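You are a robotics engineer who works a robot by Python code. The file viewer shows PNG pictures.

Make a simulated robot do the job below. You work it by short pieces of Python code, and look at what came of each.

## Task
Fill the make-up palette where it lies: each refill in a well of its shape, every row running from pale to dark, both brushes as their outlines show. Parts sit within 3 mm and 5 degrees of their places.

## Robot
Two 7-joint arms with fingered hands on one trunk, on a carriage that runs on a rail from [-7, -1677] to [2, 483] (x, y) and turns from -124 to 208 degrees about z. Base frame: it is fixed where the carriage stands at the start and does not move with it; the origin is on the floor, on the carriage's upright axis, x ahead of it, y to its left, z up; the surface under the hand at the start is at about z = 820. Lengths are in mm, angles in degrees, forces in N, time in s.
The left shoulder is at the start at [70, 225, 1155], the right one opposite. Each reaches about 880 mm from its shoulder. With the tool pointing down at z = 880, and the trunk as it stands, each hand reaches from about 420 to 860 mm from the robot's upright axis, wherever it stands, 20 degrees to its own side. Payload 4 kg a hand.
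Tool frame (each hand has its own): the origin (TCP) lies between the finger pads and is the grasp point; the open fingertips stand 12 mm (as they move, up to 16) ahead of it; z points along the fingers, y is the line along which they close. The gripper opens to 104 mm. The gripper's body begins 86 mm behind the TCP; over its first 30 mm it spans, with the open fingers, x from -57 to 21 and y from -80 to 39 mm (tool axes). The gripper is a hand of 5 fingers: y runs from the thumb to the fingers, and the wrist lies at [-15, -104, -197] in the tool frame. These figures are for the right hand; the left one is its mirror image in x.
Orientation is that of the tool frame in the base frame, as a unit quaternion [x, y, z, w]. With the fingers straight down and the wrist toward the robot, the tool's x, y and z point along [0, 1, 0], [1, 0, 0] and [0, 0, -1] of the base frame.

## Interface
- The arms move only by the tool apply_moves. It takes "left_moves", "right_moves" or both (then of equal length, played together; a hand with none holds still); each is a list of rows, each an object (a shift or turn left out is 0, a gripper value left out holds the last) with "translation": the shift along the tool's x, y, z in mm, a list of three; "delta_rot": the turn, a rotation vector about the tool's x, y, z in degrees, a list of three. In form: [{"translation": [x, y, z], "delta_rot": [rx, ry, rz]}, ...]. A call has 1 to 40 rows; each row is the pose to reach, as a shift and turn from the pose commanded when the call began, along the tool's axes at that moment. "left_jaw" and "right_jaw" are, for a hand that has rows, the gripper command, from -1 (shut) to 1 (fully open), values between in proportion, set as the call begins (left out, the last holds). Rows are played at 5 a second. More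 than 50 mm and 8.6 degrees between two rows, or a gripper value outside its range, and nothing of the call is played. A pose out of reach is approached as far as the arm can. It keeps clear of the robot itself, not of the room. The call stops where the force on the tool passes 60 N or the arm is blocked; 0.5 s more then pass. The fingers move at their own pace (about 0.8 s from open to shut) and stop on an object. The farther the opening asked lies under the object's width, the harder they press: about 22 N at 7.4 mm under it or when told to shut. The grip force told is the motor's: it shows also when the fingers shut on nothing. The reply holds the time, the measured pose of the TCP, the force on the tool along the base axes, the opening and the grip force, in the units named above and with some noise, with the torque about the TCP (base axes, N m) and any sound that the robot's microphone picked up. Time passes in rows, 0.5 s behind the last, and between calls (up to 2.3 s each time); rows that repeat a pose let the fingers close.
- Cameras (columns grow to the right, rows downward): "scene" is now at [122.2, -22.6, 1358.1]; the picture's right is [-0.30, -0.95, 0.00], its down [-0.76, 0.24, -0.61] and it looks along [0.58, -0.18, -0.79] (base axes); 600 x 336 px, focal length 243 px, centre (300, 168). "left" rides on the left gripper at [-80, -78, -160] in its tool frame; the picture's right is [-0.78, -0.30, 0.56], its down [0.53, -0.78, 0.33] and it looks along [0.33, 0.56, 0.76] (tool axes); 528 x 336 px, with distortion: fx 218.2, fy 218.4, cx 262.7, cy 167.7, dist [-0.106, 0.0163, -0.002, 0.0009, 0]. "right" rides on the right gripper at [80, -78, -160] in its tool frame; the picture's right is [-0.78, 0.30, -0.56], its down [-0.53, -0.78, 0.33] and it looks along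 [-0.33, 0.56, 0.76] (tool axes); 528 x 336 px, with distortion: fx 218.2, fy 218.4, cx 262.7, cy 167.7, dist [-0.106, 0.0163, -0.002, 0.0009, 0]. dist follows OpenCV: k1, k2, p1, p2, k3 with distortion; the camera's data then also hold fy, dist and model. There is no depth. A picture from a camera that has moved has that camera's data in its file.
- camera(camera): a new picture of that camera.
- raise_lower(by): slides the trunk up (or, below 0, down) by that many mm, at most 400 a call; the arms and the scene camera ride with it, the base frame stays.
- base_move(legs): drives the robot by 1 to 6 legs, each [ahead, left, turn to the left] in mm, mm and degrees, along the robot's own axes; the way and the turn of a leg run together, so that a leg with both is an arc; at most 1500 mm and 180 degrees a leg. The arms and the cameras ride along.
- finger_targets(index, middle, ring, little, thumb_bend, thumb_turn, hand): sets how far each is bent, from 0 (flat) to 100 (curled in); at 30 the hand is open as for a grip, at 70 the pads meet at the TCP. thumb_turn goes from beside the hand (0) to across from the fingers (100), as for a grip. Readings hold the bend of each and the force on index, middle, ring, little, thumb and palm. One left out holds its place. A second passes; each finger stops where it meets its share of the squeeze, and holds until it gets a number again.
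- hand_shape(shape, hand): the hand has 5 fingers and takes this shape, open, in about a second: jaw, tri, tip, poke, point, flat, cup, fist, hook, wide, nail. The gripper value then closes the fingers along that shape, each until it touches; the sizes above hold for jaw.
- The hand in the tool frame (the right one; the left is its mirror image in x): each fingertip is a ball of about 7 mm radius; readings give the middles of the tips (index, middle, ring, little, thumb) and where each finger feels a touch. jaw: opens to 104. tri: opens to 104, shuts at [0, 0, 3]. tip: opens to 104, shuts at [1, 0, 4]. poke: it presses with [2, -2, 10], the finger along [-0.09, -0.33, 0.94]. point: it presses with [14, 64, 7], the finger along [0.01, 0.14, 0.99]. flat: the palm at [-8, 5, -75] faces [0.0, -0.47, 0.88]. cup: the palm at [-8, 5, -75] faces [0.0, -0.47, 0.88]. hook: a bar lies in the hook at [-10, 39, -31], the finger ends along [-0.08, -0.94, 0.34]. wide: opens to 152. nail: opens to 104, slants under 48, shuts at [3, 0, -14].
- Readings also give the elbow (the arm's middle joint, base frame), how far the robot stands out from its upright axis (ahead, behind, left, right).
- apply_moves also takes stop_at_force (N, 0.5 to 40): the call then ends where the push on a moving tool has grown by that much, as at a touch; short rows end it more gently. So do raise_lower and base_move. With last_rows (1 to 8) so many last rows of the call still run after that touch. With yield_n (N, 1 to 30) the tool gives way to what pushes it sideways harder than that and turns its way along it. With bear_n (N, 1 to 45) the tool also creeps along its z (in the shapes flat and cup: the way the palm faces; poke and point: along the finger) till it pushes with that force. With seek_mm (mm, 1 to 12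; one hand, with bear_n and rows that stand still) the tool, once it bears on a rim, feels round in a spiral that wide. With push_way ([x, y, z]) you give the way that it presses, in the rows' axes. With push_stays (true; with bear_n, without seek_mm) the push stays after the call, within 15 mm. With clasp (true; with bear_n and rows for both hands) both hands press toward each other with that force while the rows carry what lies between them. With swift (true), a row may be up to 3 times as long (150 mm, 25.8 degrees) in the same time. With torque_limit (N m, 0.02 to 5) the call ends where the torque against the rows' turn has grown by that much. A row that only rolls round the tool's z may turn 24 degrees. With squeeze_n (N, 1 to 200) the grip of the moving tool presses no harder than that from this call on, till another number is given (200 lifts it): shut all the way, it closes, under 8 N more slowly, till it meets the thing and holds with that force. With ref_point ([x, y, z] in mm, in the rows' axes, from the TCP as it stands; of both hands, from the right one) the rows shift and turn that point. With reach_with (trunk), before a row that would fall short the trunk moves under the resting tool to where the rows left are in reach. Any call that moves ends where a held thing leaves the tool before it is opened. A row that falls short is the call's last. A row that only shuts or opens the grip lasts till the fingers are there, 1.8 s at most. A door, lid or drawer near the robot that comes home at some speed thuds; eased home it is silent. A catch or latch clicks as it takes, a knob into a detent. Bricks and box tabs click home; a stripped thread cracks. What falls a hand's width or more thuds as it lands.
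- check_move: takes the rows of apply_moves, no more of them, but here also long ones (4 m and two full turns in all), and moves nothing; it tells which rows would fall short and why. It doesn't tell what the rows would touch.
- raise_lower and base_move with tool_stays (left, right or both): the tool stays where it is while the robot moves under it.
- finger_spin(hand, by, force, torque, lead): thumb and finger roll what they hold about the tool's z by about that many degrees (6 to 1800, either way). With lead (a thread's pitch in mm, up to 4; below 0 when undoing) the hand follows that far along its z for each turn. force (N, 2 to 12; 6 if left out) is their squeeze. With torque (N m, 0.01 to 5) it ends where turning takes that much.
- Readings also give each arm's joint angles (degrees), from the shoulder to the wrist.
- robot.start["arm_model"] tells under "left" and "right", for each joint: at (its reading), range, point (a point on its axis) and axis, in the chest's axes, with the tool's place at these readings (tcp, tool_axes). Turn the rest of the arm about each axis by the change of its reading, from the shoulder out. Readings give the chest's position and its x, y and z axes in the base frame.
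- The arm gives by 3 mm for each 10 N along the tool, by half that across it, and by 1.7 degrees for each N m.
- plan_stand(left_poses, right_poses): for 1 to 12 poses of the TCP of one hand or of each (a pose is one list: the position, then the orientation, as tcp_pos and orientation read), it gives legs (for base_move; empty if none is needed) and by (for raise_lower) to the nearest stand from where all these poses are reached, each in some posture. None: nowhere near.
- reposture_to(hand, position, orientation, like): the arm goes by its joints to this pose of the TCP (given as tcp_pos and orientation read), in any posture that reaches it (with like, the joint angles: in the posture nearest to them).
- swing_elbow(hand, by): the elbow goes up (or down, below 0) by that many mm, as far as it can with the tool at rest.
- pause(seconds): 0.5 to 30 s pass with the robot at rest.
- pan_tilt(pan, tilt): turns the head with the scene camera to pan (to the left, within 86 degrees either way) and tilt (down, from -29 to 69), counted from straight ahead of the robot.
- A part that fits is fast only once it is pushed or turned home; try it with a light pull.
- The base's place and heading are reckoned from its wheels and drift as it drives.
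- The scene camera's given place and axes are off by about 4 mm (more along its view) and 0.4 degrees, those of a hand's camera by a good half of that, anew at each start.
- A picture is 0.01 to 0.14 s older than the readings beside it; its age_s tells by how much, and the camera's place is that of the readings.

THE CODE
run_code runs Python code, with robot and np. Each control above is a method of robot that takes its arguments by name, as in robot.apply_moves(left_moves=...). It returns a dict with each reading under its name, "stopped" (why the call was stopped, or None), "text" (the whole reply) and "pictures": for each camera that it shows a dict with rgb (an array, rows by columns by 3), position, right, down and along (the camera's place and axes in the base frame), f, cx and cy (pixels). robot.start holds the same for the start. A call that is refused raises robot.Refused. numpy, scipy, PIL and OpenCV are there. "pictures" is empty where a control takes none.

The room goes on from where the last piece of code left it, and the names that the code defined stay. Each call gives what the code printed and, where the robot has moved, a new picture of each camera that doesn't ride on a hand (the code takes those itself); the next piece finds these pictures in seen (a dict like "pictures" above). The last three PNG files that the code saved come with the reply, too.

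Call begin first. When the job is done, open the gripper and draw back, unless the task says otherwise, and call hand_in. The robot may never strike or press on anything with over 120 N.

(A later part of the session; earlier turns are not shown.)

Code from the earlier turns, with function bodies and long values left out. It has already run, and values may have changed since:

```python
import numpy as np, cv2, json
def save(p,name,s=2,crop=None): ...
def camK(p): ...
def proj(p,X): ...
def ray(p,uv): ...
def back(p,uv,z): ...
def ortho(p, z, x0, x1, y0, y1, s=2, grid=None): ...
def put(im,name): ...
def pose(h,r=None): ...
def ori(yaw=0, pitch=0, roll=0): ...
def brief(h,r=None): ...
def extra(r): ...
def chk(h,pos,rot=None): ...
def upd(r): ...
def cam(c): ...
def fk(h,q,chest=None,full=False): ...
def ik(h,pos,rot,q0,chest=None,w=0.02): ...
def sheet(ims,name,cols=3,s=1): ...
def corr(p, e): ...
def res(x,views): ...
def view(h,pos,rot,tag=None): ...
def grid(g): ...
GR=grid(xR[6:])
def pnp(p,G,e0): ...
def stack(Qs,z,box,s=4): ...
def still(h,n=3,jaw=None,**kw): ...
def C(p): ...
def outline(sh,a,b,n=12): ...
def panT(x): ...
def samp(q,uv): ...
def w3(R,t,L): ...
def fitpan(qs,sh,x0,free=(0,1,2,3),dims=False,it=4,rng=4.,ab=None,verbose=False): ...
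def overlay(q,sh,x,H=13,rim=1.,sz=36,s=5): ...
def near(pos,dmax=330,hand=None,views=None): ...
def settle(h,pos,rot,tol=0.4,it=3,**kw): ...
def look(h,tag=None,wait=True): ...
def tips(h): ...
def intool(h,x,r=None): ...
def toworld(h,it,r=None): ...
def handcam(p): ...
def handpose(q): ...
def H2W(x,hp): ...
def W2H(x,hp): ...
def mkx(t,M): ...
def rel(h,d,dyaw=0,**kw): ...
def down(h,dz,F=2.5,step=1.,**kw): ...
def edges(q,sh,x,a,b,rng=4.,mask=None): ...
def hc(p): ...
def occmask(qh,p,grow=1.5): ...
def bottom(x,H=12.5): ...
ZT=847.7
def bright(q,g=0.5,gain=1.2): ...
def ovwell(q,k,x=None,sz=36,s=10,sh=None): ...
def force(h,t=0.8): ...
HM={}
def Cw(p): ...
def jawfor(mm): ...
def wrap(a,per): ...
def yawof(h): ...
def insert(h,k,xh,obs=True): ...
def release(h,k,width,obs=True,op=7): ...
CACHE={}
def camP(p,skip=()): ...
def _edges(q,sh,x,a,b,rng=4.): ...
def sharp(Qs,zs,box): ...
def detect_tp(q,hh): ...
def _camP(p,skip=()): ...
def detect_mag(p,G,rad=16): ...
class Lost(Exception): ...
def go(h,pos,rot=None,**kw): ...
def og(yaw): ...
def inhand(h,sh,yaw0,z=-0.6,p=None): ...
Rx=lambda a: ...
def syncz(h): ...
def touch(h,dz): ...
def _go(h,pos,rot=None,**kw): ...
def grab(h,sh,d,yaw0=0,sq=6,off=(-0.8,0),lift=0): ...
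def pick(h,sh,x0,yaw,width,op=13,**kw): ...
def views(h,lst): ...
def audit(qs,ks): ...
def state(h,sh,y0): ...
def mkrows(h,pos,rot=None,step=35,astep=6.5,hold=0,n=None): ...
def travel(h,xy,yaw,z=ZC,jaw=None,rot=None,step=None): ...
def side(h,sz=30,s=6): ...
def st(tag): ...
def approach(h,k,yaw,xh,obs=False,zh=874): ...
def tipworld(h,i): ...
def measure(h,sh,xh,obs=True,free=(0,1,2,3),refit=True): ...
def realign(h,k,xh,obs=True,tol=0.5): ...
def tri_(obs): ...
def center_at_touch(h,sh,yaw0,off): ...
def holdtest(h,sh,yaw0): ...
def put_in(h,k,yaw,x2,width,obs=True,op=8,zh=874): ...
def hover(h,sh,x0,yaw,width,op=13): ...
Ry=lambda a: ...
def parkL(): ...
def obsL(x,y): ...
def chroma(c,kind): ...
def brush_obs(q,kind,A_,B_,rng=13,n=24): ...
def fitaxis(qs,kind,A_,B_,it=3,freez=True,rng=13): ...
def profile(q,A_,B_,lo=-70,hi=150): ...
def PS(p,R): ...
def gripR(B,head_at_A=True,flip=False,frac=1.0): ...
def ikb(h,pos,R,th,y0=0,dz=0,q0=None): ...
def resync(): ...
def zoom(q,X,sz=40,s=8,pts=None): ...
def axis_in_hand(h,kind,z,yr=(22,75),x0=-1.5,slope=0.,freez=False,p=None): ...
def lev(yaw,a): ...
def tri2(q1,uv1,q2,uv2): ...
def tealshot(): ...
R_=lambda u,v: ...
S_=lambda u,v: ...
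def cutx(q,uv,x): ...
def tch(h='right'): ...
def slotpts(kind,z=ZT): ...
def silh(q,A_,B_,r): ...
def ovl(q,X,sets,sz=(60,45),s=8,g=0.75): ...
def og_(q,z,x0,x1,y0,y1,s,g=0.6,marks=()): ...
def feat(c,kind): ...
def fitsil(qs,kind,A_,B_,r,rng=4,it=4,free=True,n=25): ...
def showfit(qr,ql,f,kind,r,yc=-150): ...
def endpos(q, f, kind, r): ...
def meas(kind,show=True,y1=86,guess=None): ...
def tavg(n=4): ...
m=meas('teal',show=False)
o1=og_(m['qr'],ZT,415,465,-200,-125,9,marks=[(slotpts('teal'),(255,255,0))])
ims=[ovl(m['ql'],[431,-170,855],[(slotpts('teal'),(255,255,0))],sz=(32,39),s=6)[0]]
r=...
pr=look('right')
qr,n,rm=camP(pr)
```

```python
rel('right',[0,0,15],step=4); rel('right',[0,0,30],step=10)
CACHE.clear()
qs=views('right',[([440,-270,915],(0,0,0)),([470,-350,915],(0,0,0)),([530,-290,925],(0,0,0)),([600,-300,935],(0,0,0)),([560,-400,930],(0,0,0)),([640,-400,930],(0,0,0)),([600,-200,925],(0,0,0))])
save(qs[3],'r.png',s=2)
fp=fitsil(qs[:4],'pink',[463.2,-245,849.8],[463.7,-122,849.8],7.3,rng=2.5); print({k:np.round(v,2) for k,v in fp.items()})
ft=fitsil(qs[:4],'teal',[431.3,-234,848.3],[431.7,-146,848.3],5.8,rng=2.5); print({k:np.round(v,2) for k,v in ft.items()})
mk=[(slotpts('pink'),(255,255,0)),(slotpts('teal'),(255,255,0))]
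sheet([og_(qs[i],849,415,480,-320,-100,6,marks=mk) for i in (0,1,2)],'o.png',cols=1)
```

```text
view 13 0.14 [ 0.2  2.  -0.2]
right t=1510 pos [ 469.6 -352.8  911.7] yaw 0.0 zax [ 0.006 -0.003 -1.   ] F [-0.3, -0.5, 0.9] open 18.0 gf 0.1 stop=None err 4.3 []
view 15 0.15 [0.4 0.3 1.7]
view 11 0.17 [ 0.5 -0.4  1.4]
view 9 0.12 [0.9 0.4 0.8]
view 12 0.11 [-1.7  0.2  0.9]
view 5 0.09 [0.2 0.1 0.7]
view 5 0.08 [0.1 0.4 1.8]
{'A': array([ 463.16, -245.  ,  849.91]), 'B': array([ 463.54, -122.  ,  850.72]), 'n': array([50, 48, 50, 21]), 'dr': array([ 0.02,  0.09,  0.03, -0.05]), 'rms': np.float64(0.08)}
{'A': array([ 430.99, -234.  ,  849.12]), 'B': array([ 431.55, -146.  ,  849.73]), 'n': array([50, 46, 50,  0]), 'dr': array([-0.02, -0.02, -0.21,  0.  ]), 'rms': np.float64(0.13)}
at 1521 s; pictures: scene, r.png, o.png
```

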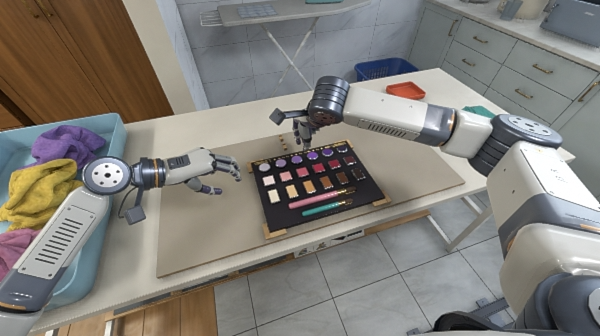

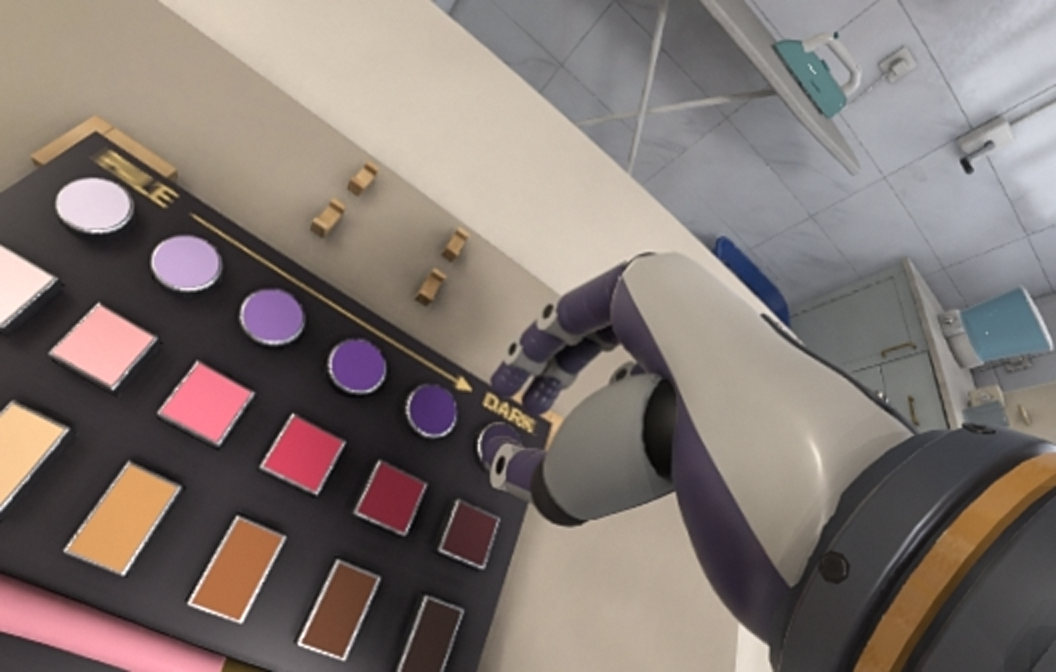

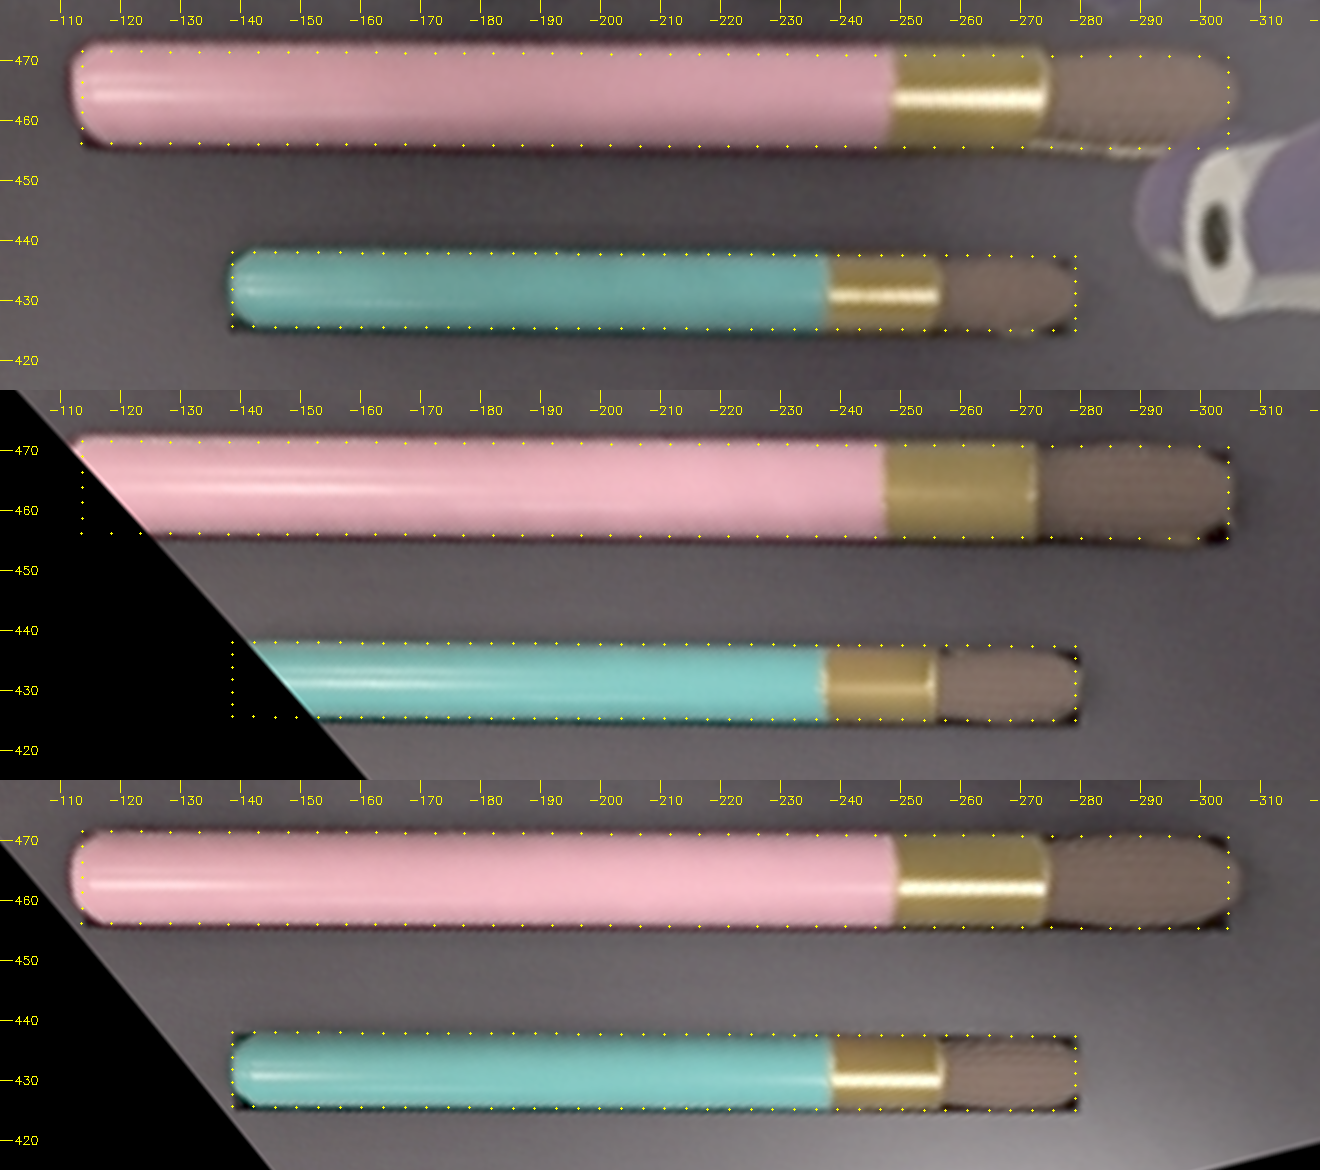

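```python
qs+=views('right',[([560,-150,925],(0,0,0)),([640,-130,925],(0,0,0)),([500,-170,920],(0,0,0))])
go('right',[520,-480,1000],ori(0),step=30)
ql_=[]
for pos in ([600,-20,915],[680,-20,915],[640,-140,915]):
    go('left',pos,ori(-80,-30),step=25,hold=2); p=look('left'); q,n,rm=camP(p); q['occ']=HM['left']; print(n,round(rm,2)); ql_.append(q)
res=audit(qs+ql_,range(18))
sheet(ql_[:2],'u.png',cols=1,s=2.5)
```

```text
view 7 0.21 [0.8 1.7 0.7]
view 2 9.0 [0. 0. 0.]
view 4 0.1 [-0.   1.3 -0.1]
left t=1530 pos [595.6 -19.9 914.5] yaw -79.9 zax [ 0.086 -0.496 -0.864] F [0.1, -0.2, 0.0] open 40.7 gf 0.1 stop=None err 4.4 []
14 0.15
17 0.16
17 0.18
0 [-0.5  0.4 12.3 -0.3  1.5 -0.9 15.  15. ] 10 0.42
1 [-0.4  0.  12.  -0.3  1.3 -2.1 15.3 15.3] 12 0.32
2 [-0.6  0.7 12.2 -0.3  1.7 -1.1 15.4 15.4] 11 0.41
3 [ 1.  -0.3 12.4 -0.3  0.5  0.7 14.6 14.6] 10 0.37
4 [ 0.1  0.2 12.6 -0.3  0.   0.1 14.4 14.4] 10 0.31
5 [ 0.3  0.4 12.6 -0.3  2.6 -0.6 14.3 14.3] 7 0.24
6 [ 0.   0.4 12.6 -0.6  0.1 -0.3 13.9 13.9] 10 0.3
7 [-0.1  1.3 12.  -0.3 -2.7 -0.6 14.4 14.4] 11 0.37
8 [-0.1  0.9 12.6 -0.6 -1.7 -1.2 14.3 14.3] 10 0.34
9 [ 0.6 -0.1 13.  -0.  -0.8 -0.3 13.7 13.7] 11 0.28
10 [ 0.3  0.  13.   0.7  2.3 -1.4 13.5 13.5] 11 0.23
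11 [ 0.2  0.1 13.1  0.9  1.7 -1.2 13.4 13.4] 9 0.19
12 [ 0.7  0.8 11.7 -0.4 -4.   0.3 19.  11.3] 8 0.35
13 [-0.   0.8 12.   0.8 -3.7 -0.6 19.3 11.3] 9 0.43
14 [ 0.3  0.6 12.9  0.1  0.1  0.2 18.7 11.1] 10 0.44
15 [ 0.1 -0.4 12.6  1.2  0.7 -0.2 18.9 10.6] 10 0.29
16 [-0.4  0.  12.8  0.1  2.3 -0.9 18.3 10.5] 9 0.19
17 [-0.8  0.3 13.3  0.6  2.2 -0.7 18.2 10.5] 9 0.2
at 1535 s; pictures: scene, u.png
```

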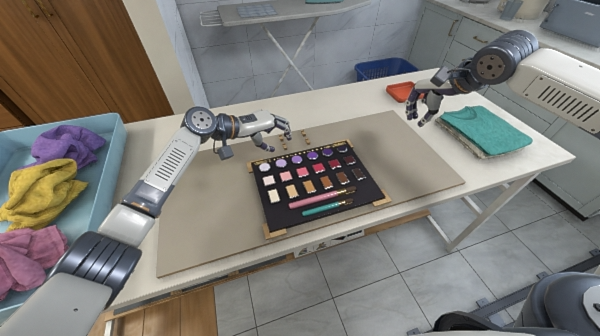

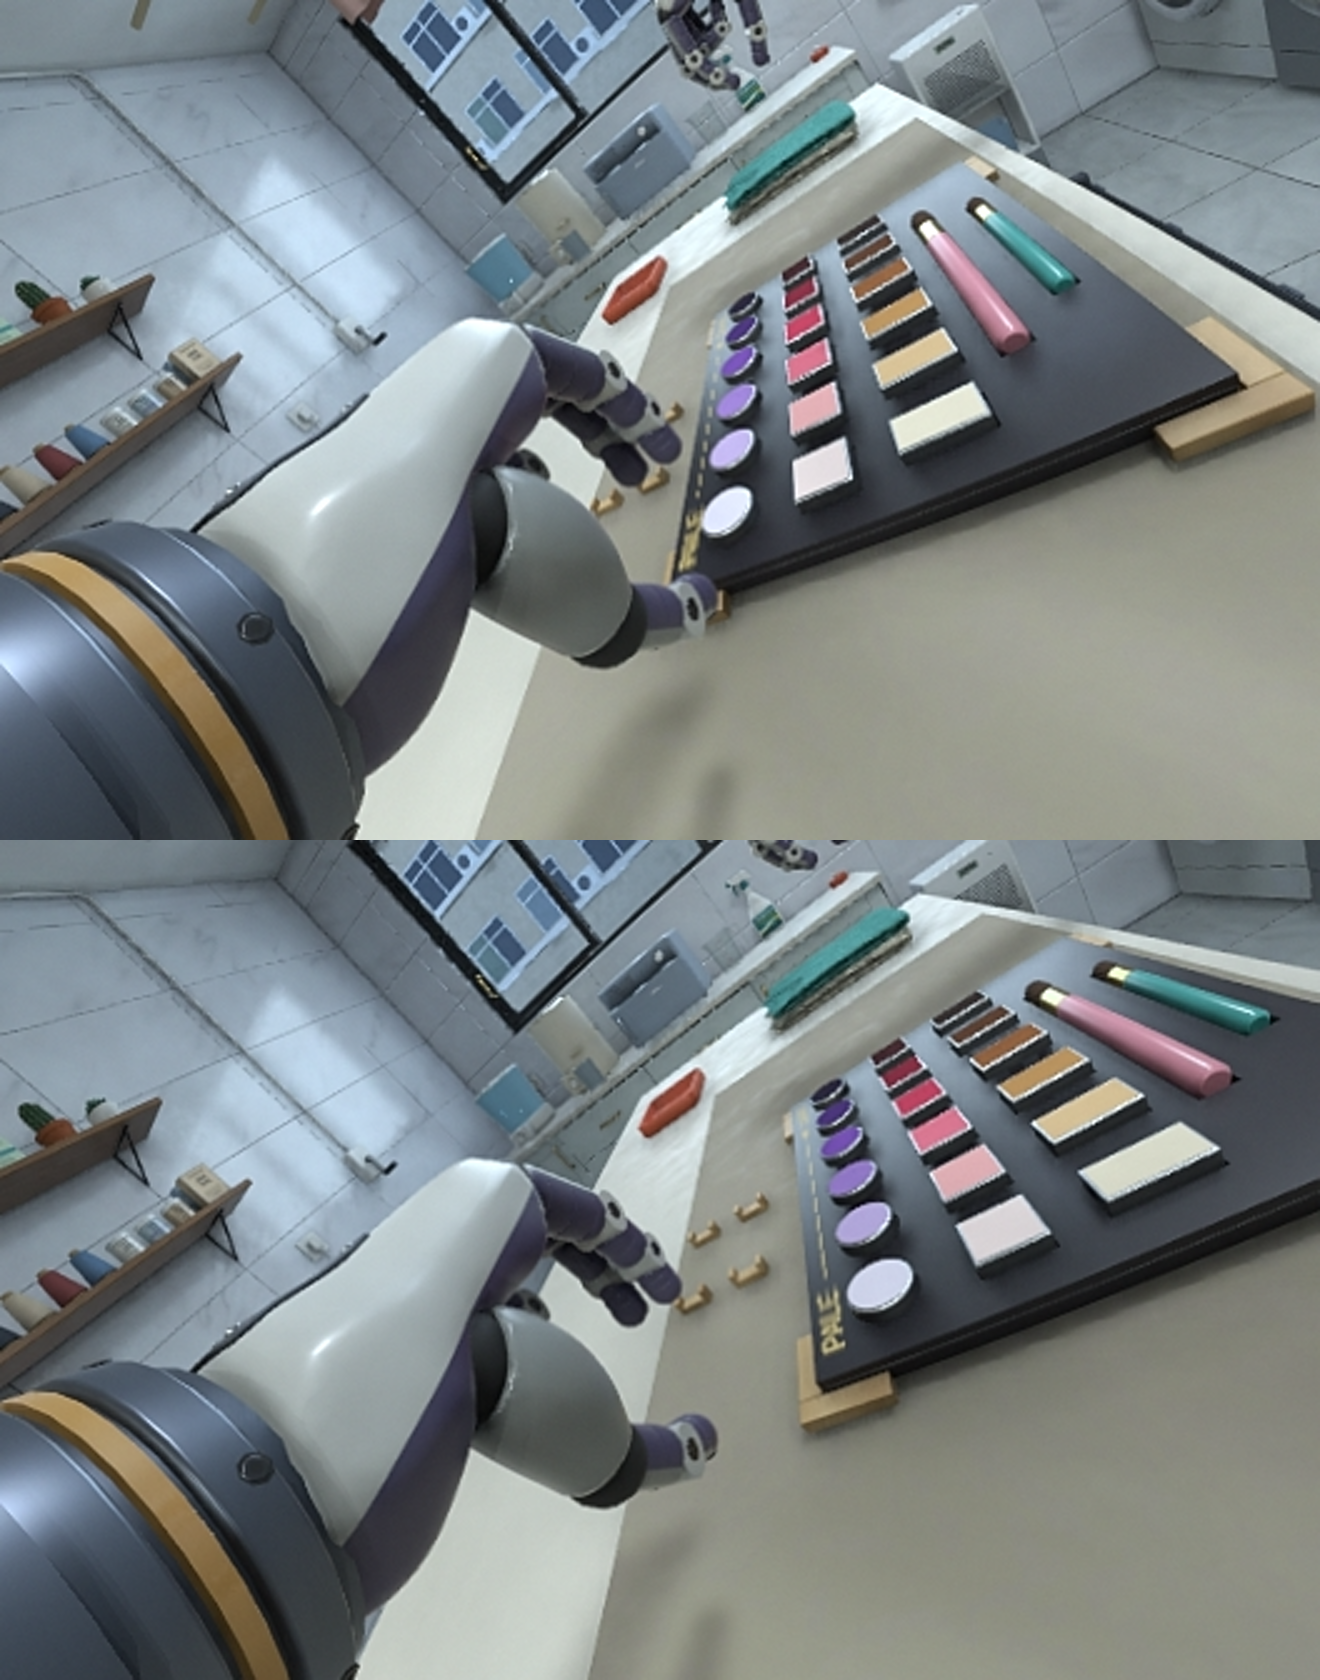

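```python
go('left',[640,-100,990],ori(-80,-30),step=25); parkL()
qf=views('right',[([600,-430,1010],(0,0,0))])[0]
def lum(q,k):
    X=GR[k]+np.array([[a,b,13] for a in (-4,0,4) for b in (-4,0,4)]); c=samp(q,proj(q,X)[None])[0].mean(0); return int(c@[.299,.587,.114])
for r_ in range(3): print([lum(qf,6*r_+c) for c in range(6)])
put(og_(qf,852,380,680,-400,-20,3,g=0.85),'o.png')
go('right',[430,-400,1080],ori(0),step=30,hold=1)
still('right',5,1); still('left',5,1)
r=upd(robot.pause(seconds=2)); print(r['right_tcp_pos'],r['left_tcp_pos'],r['right_opening'],r['left_opening'])
ps=cam('scene'); save(ps,'s.png',s=2.5)
```

```text
view 9 0.13 [-1.7  0.1  0.1]
[84, 194, 151, 107, 75, 48]
[160, 65, 160, 115, 84, 59]
[160, 160, 53, 118, 84, 59]
[430.8, -400.0, 1078.1] [430.6, 327.7, 1079.8] 99.1 98.3
at 1555 s; pictures: scene, o.png, s.png
```

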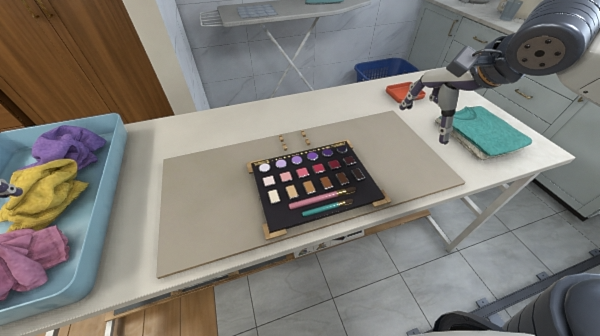

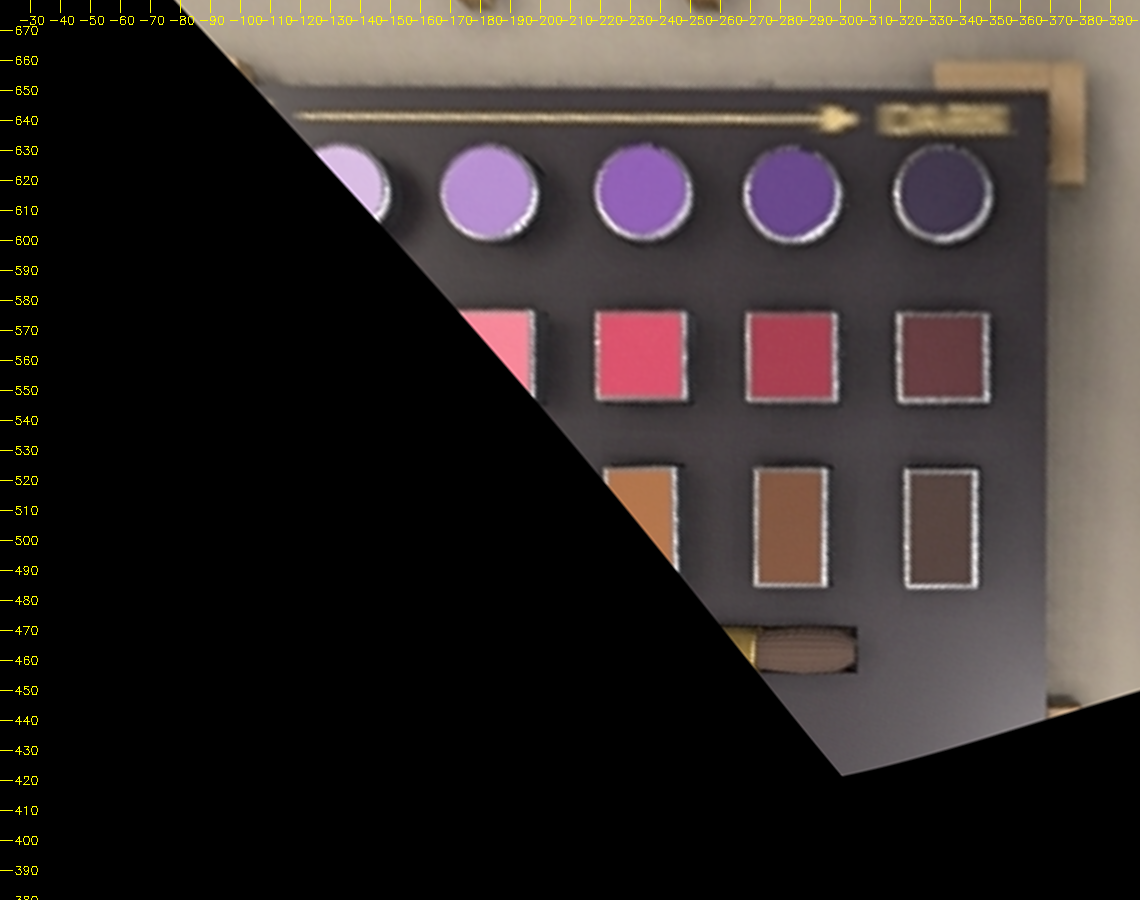

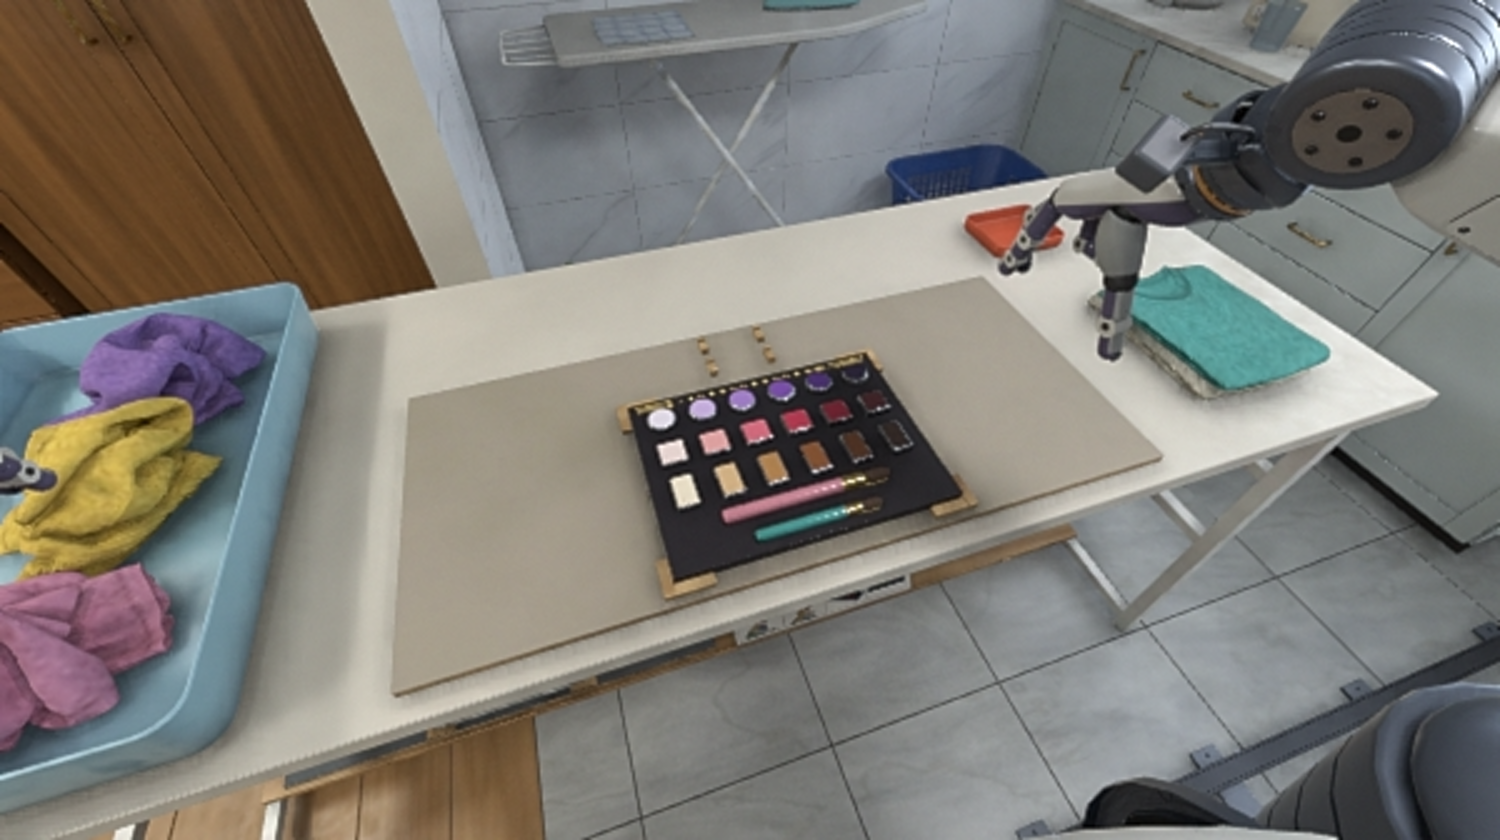

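```python
for name,q in (('scene',ps),('left',ql_[1])):
    uv=proj(q,GR+[0,0,13]); print(name,'in frame',bool(uv.min()>0 and uv[:,0].max()<q['rgb'].shape[1] and uv[:,1].max()<336))
    for r_ in range(3): print([lum(q,6*r_+c) for c in range(6)])
save(ps,'s.png',s=7,crop=(235,125,400,245))
```

```text
scene in frame True
[219, 184, 143, 100, 62, 38]
[216, 178, 138, 93, 57, 43]
[221, 180, 135, 91, 55, 43]
left in frame True
[212, 174, 134, 102, 67, 41]
[213, 189, 151, 106, 74, 49]
[214, 193, 151, 106, 70, 50]
at 1555 s; pictures: s.png
```

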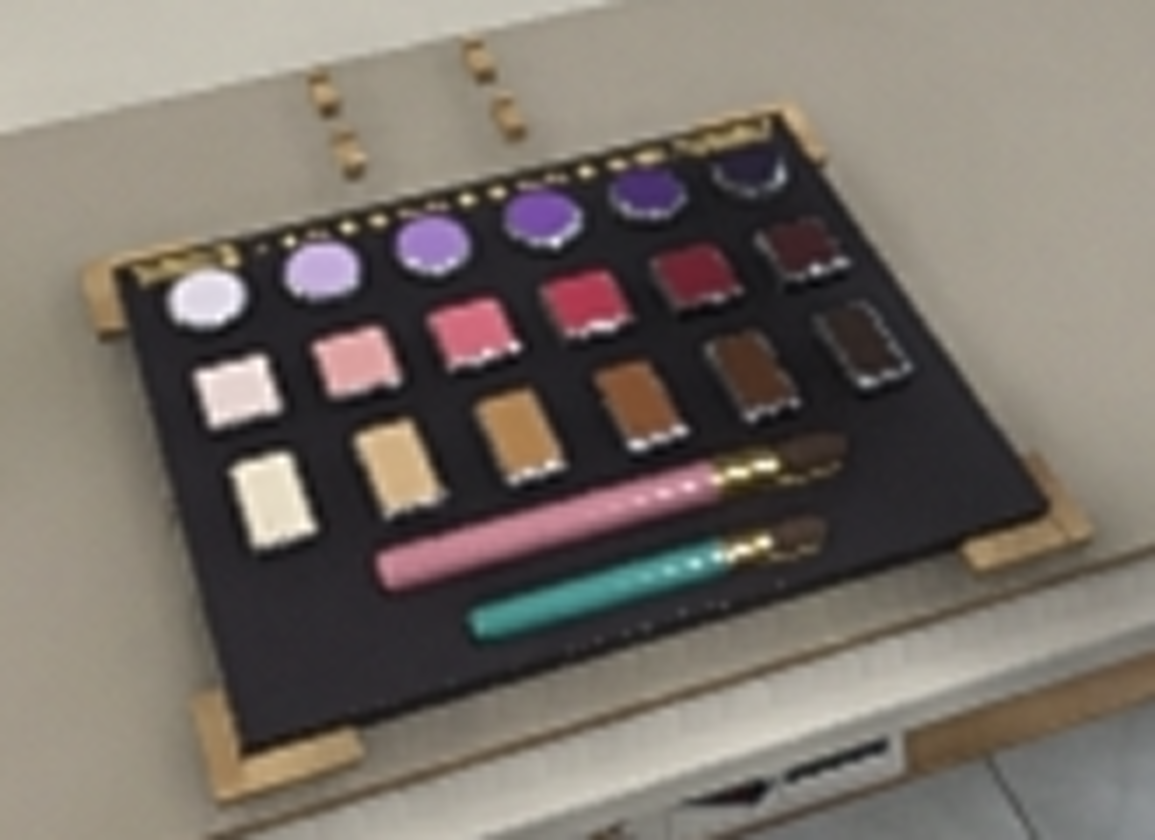

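Request:
hand_in()

```text
Handed in.
```

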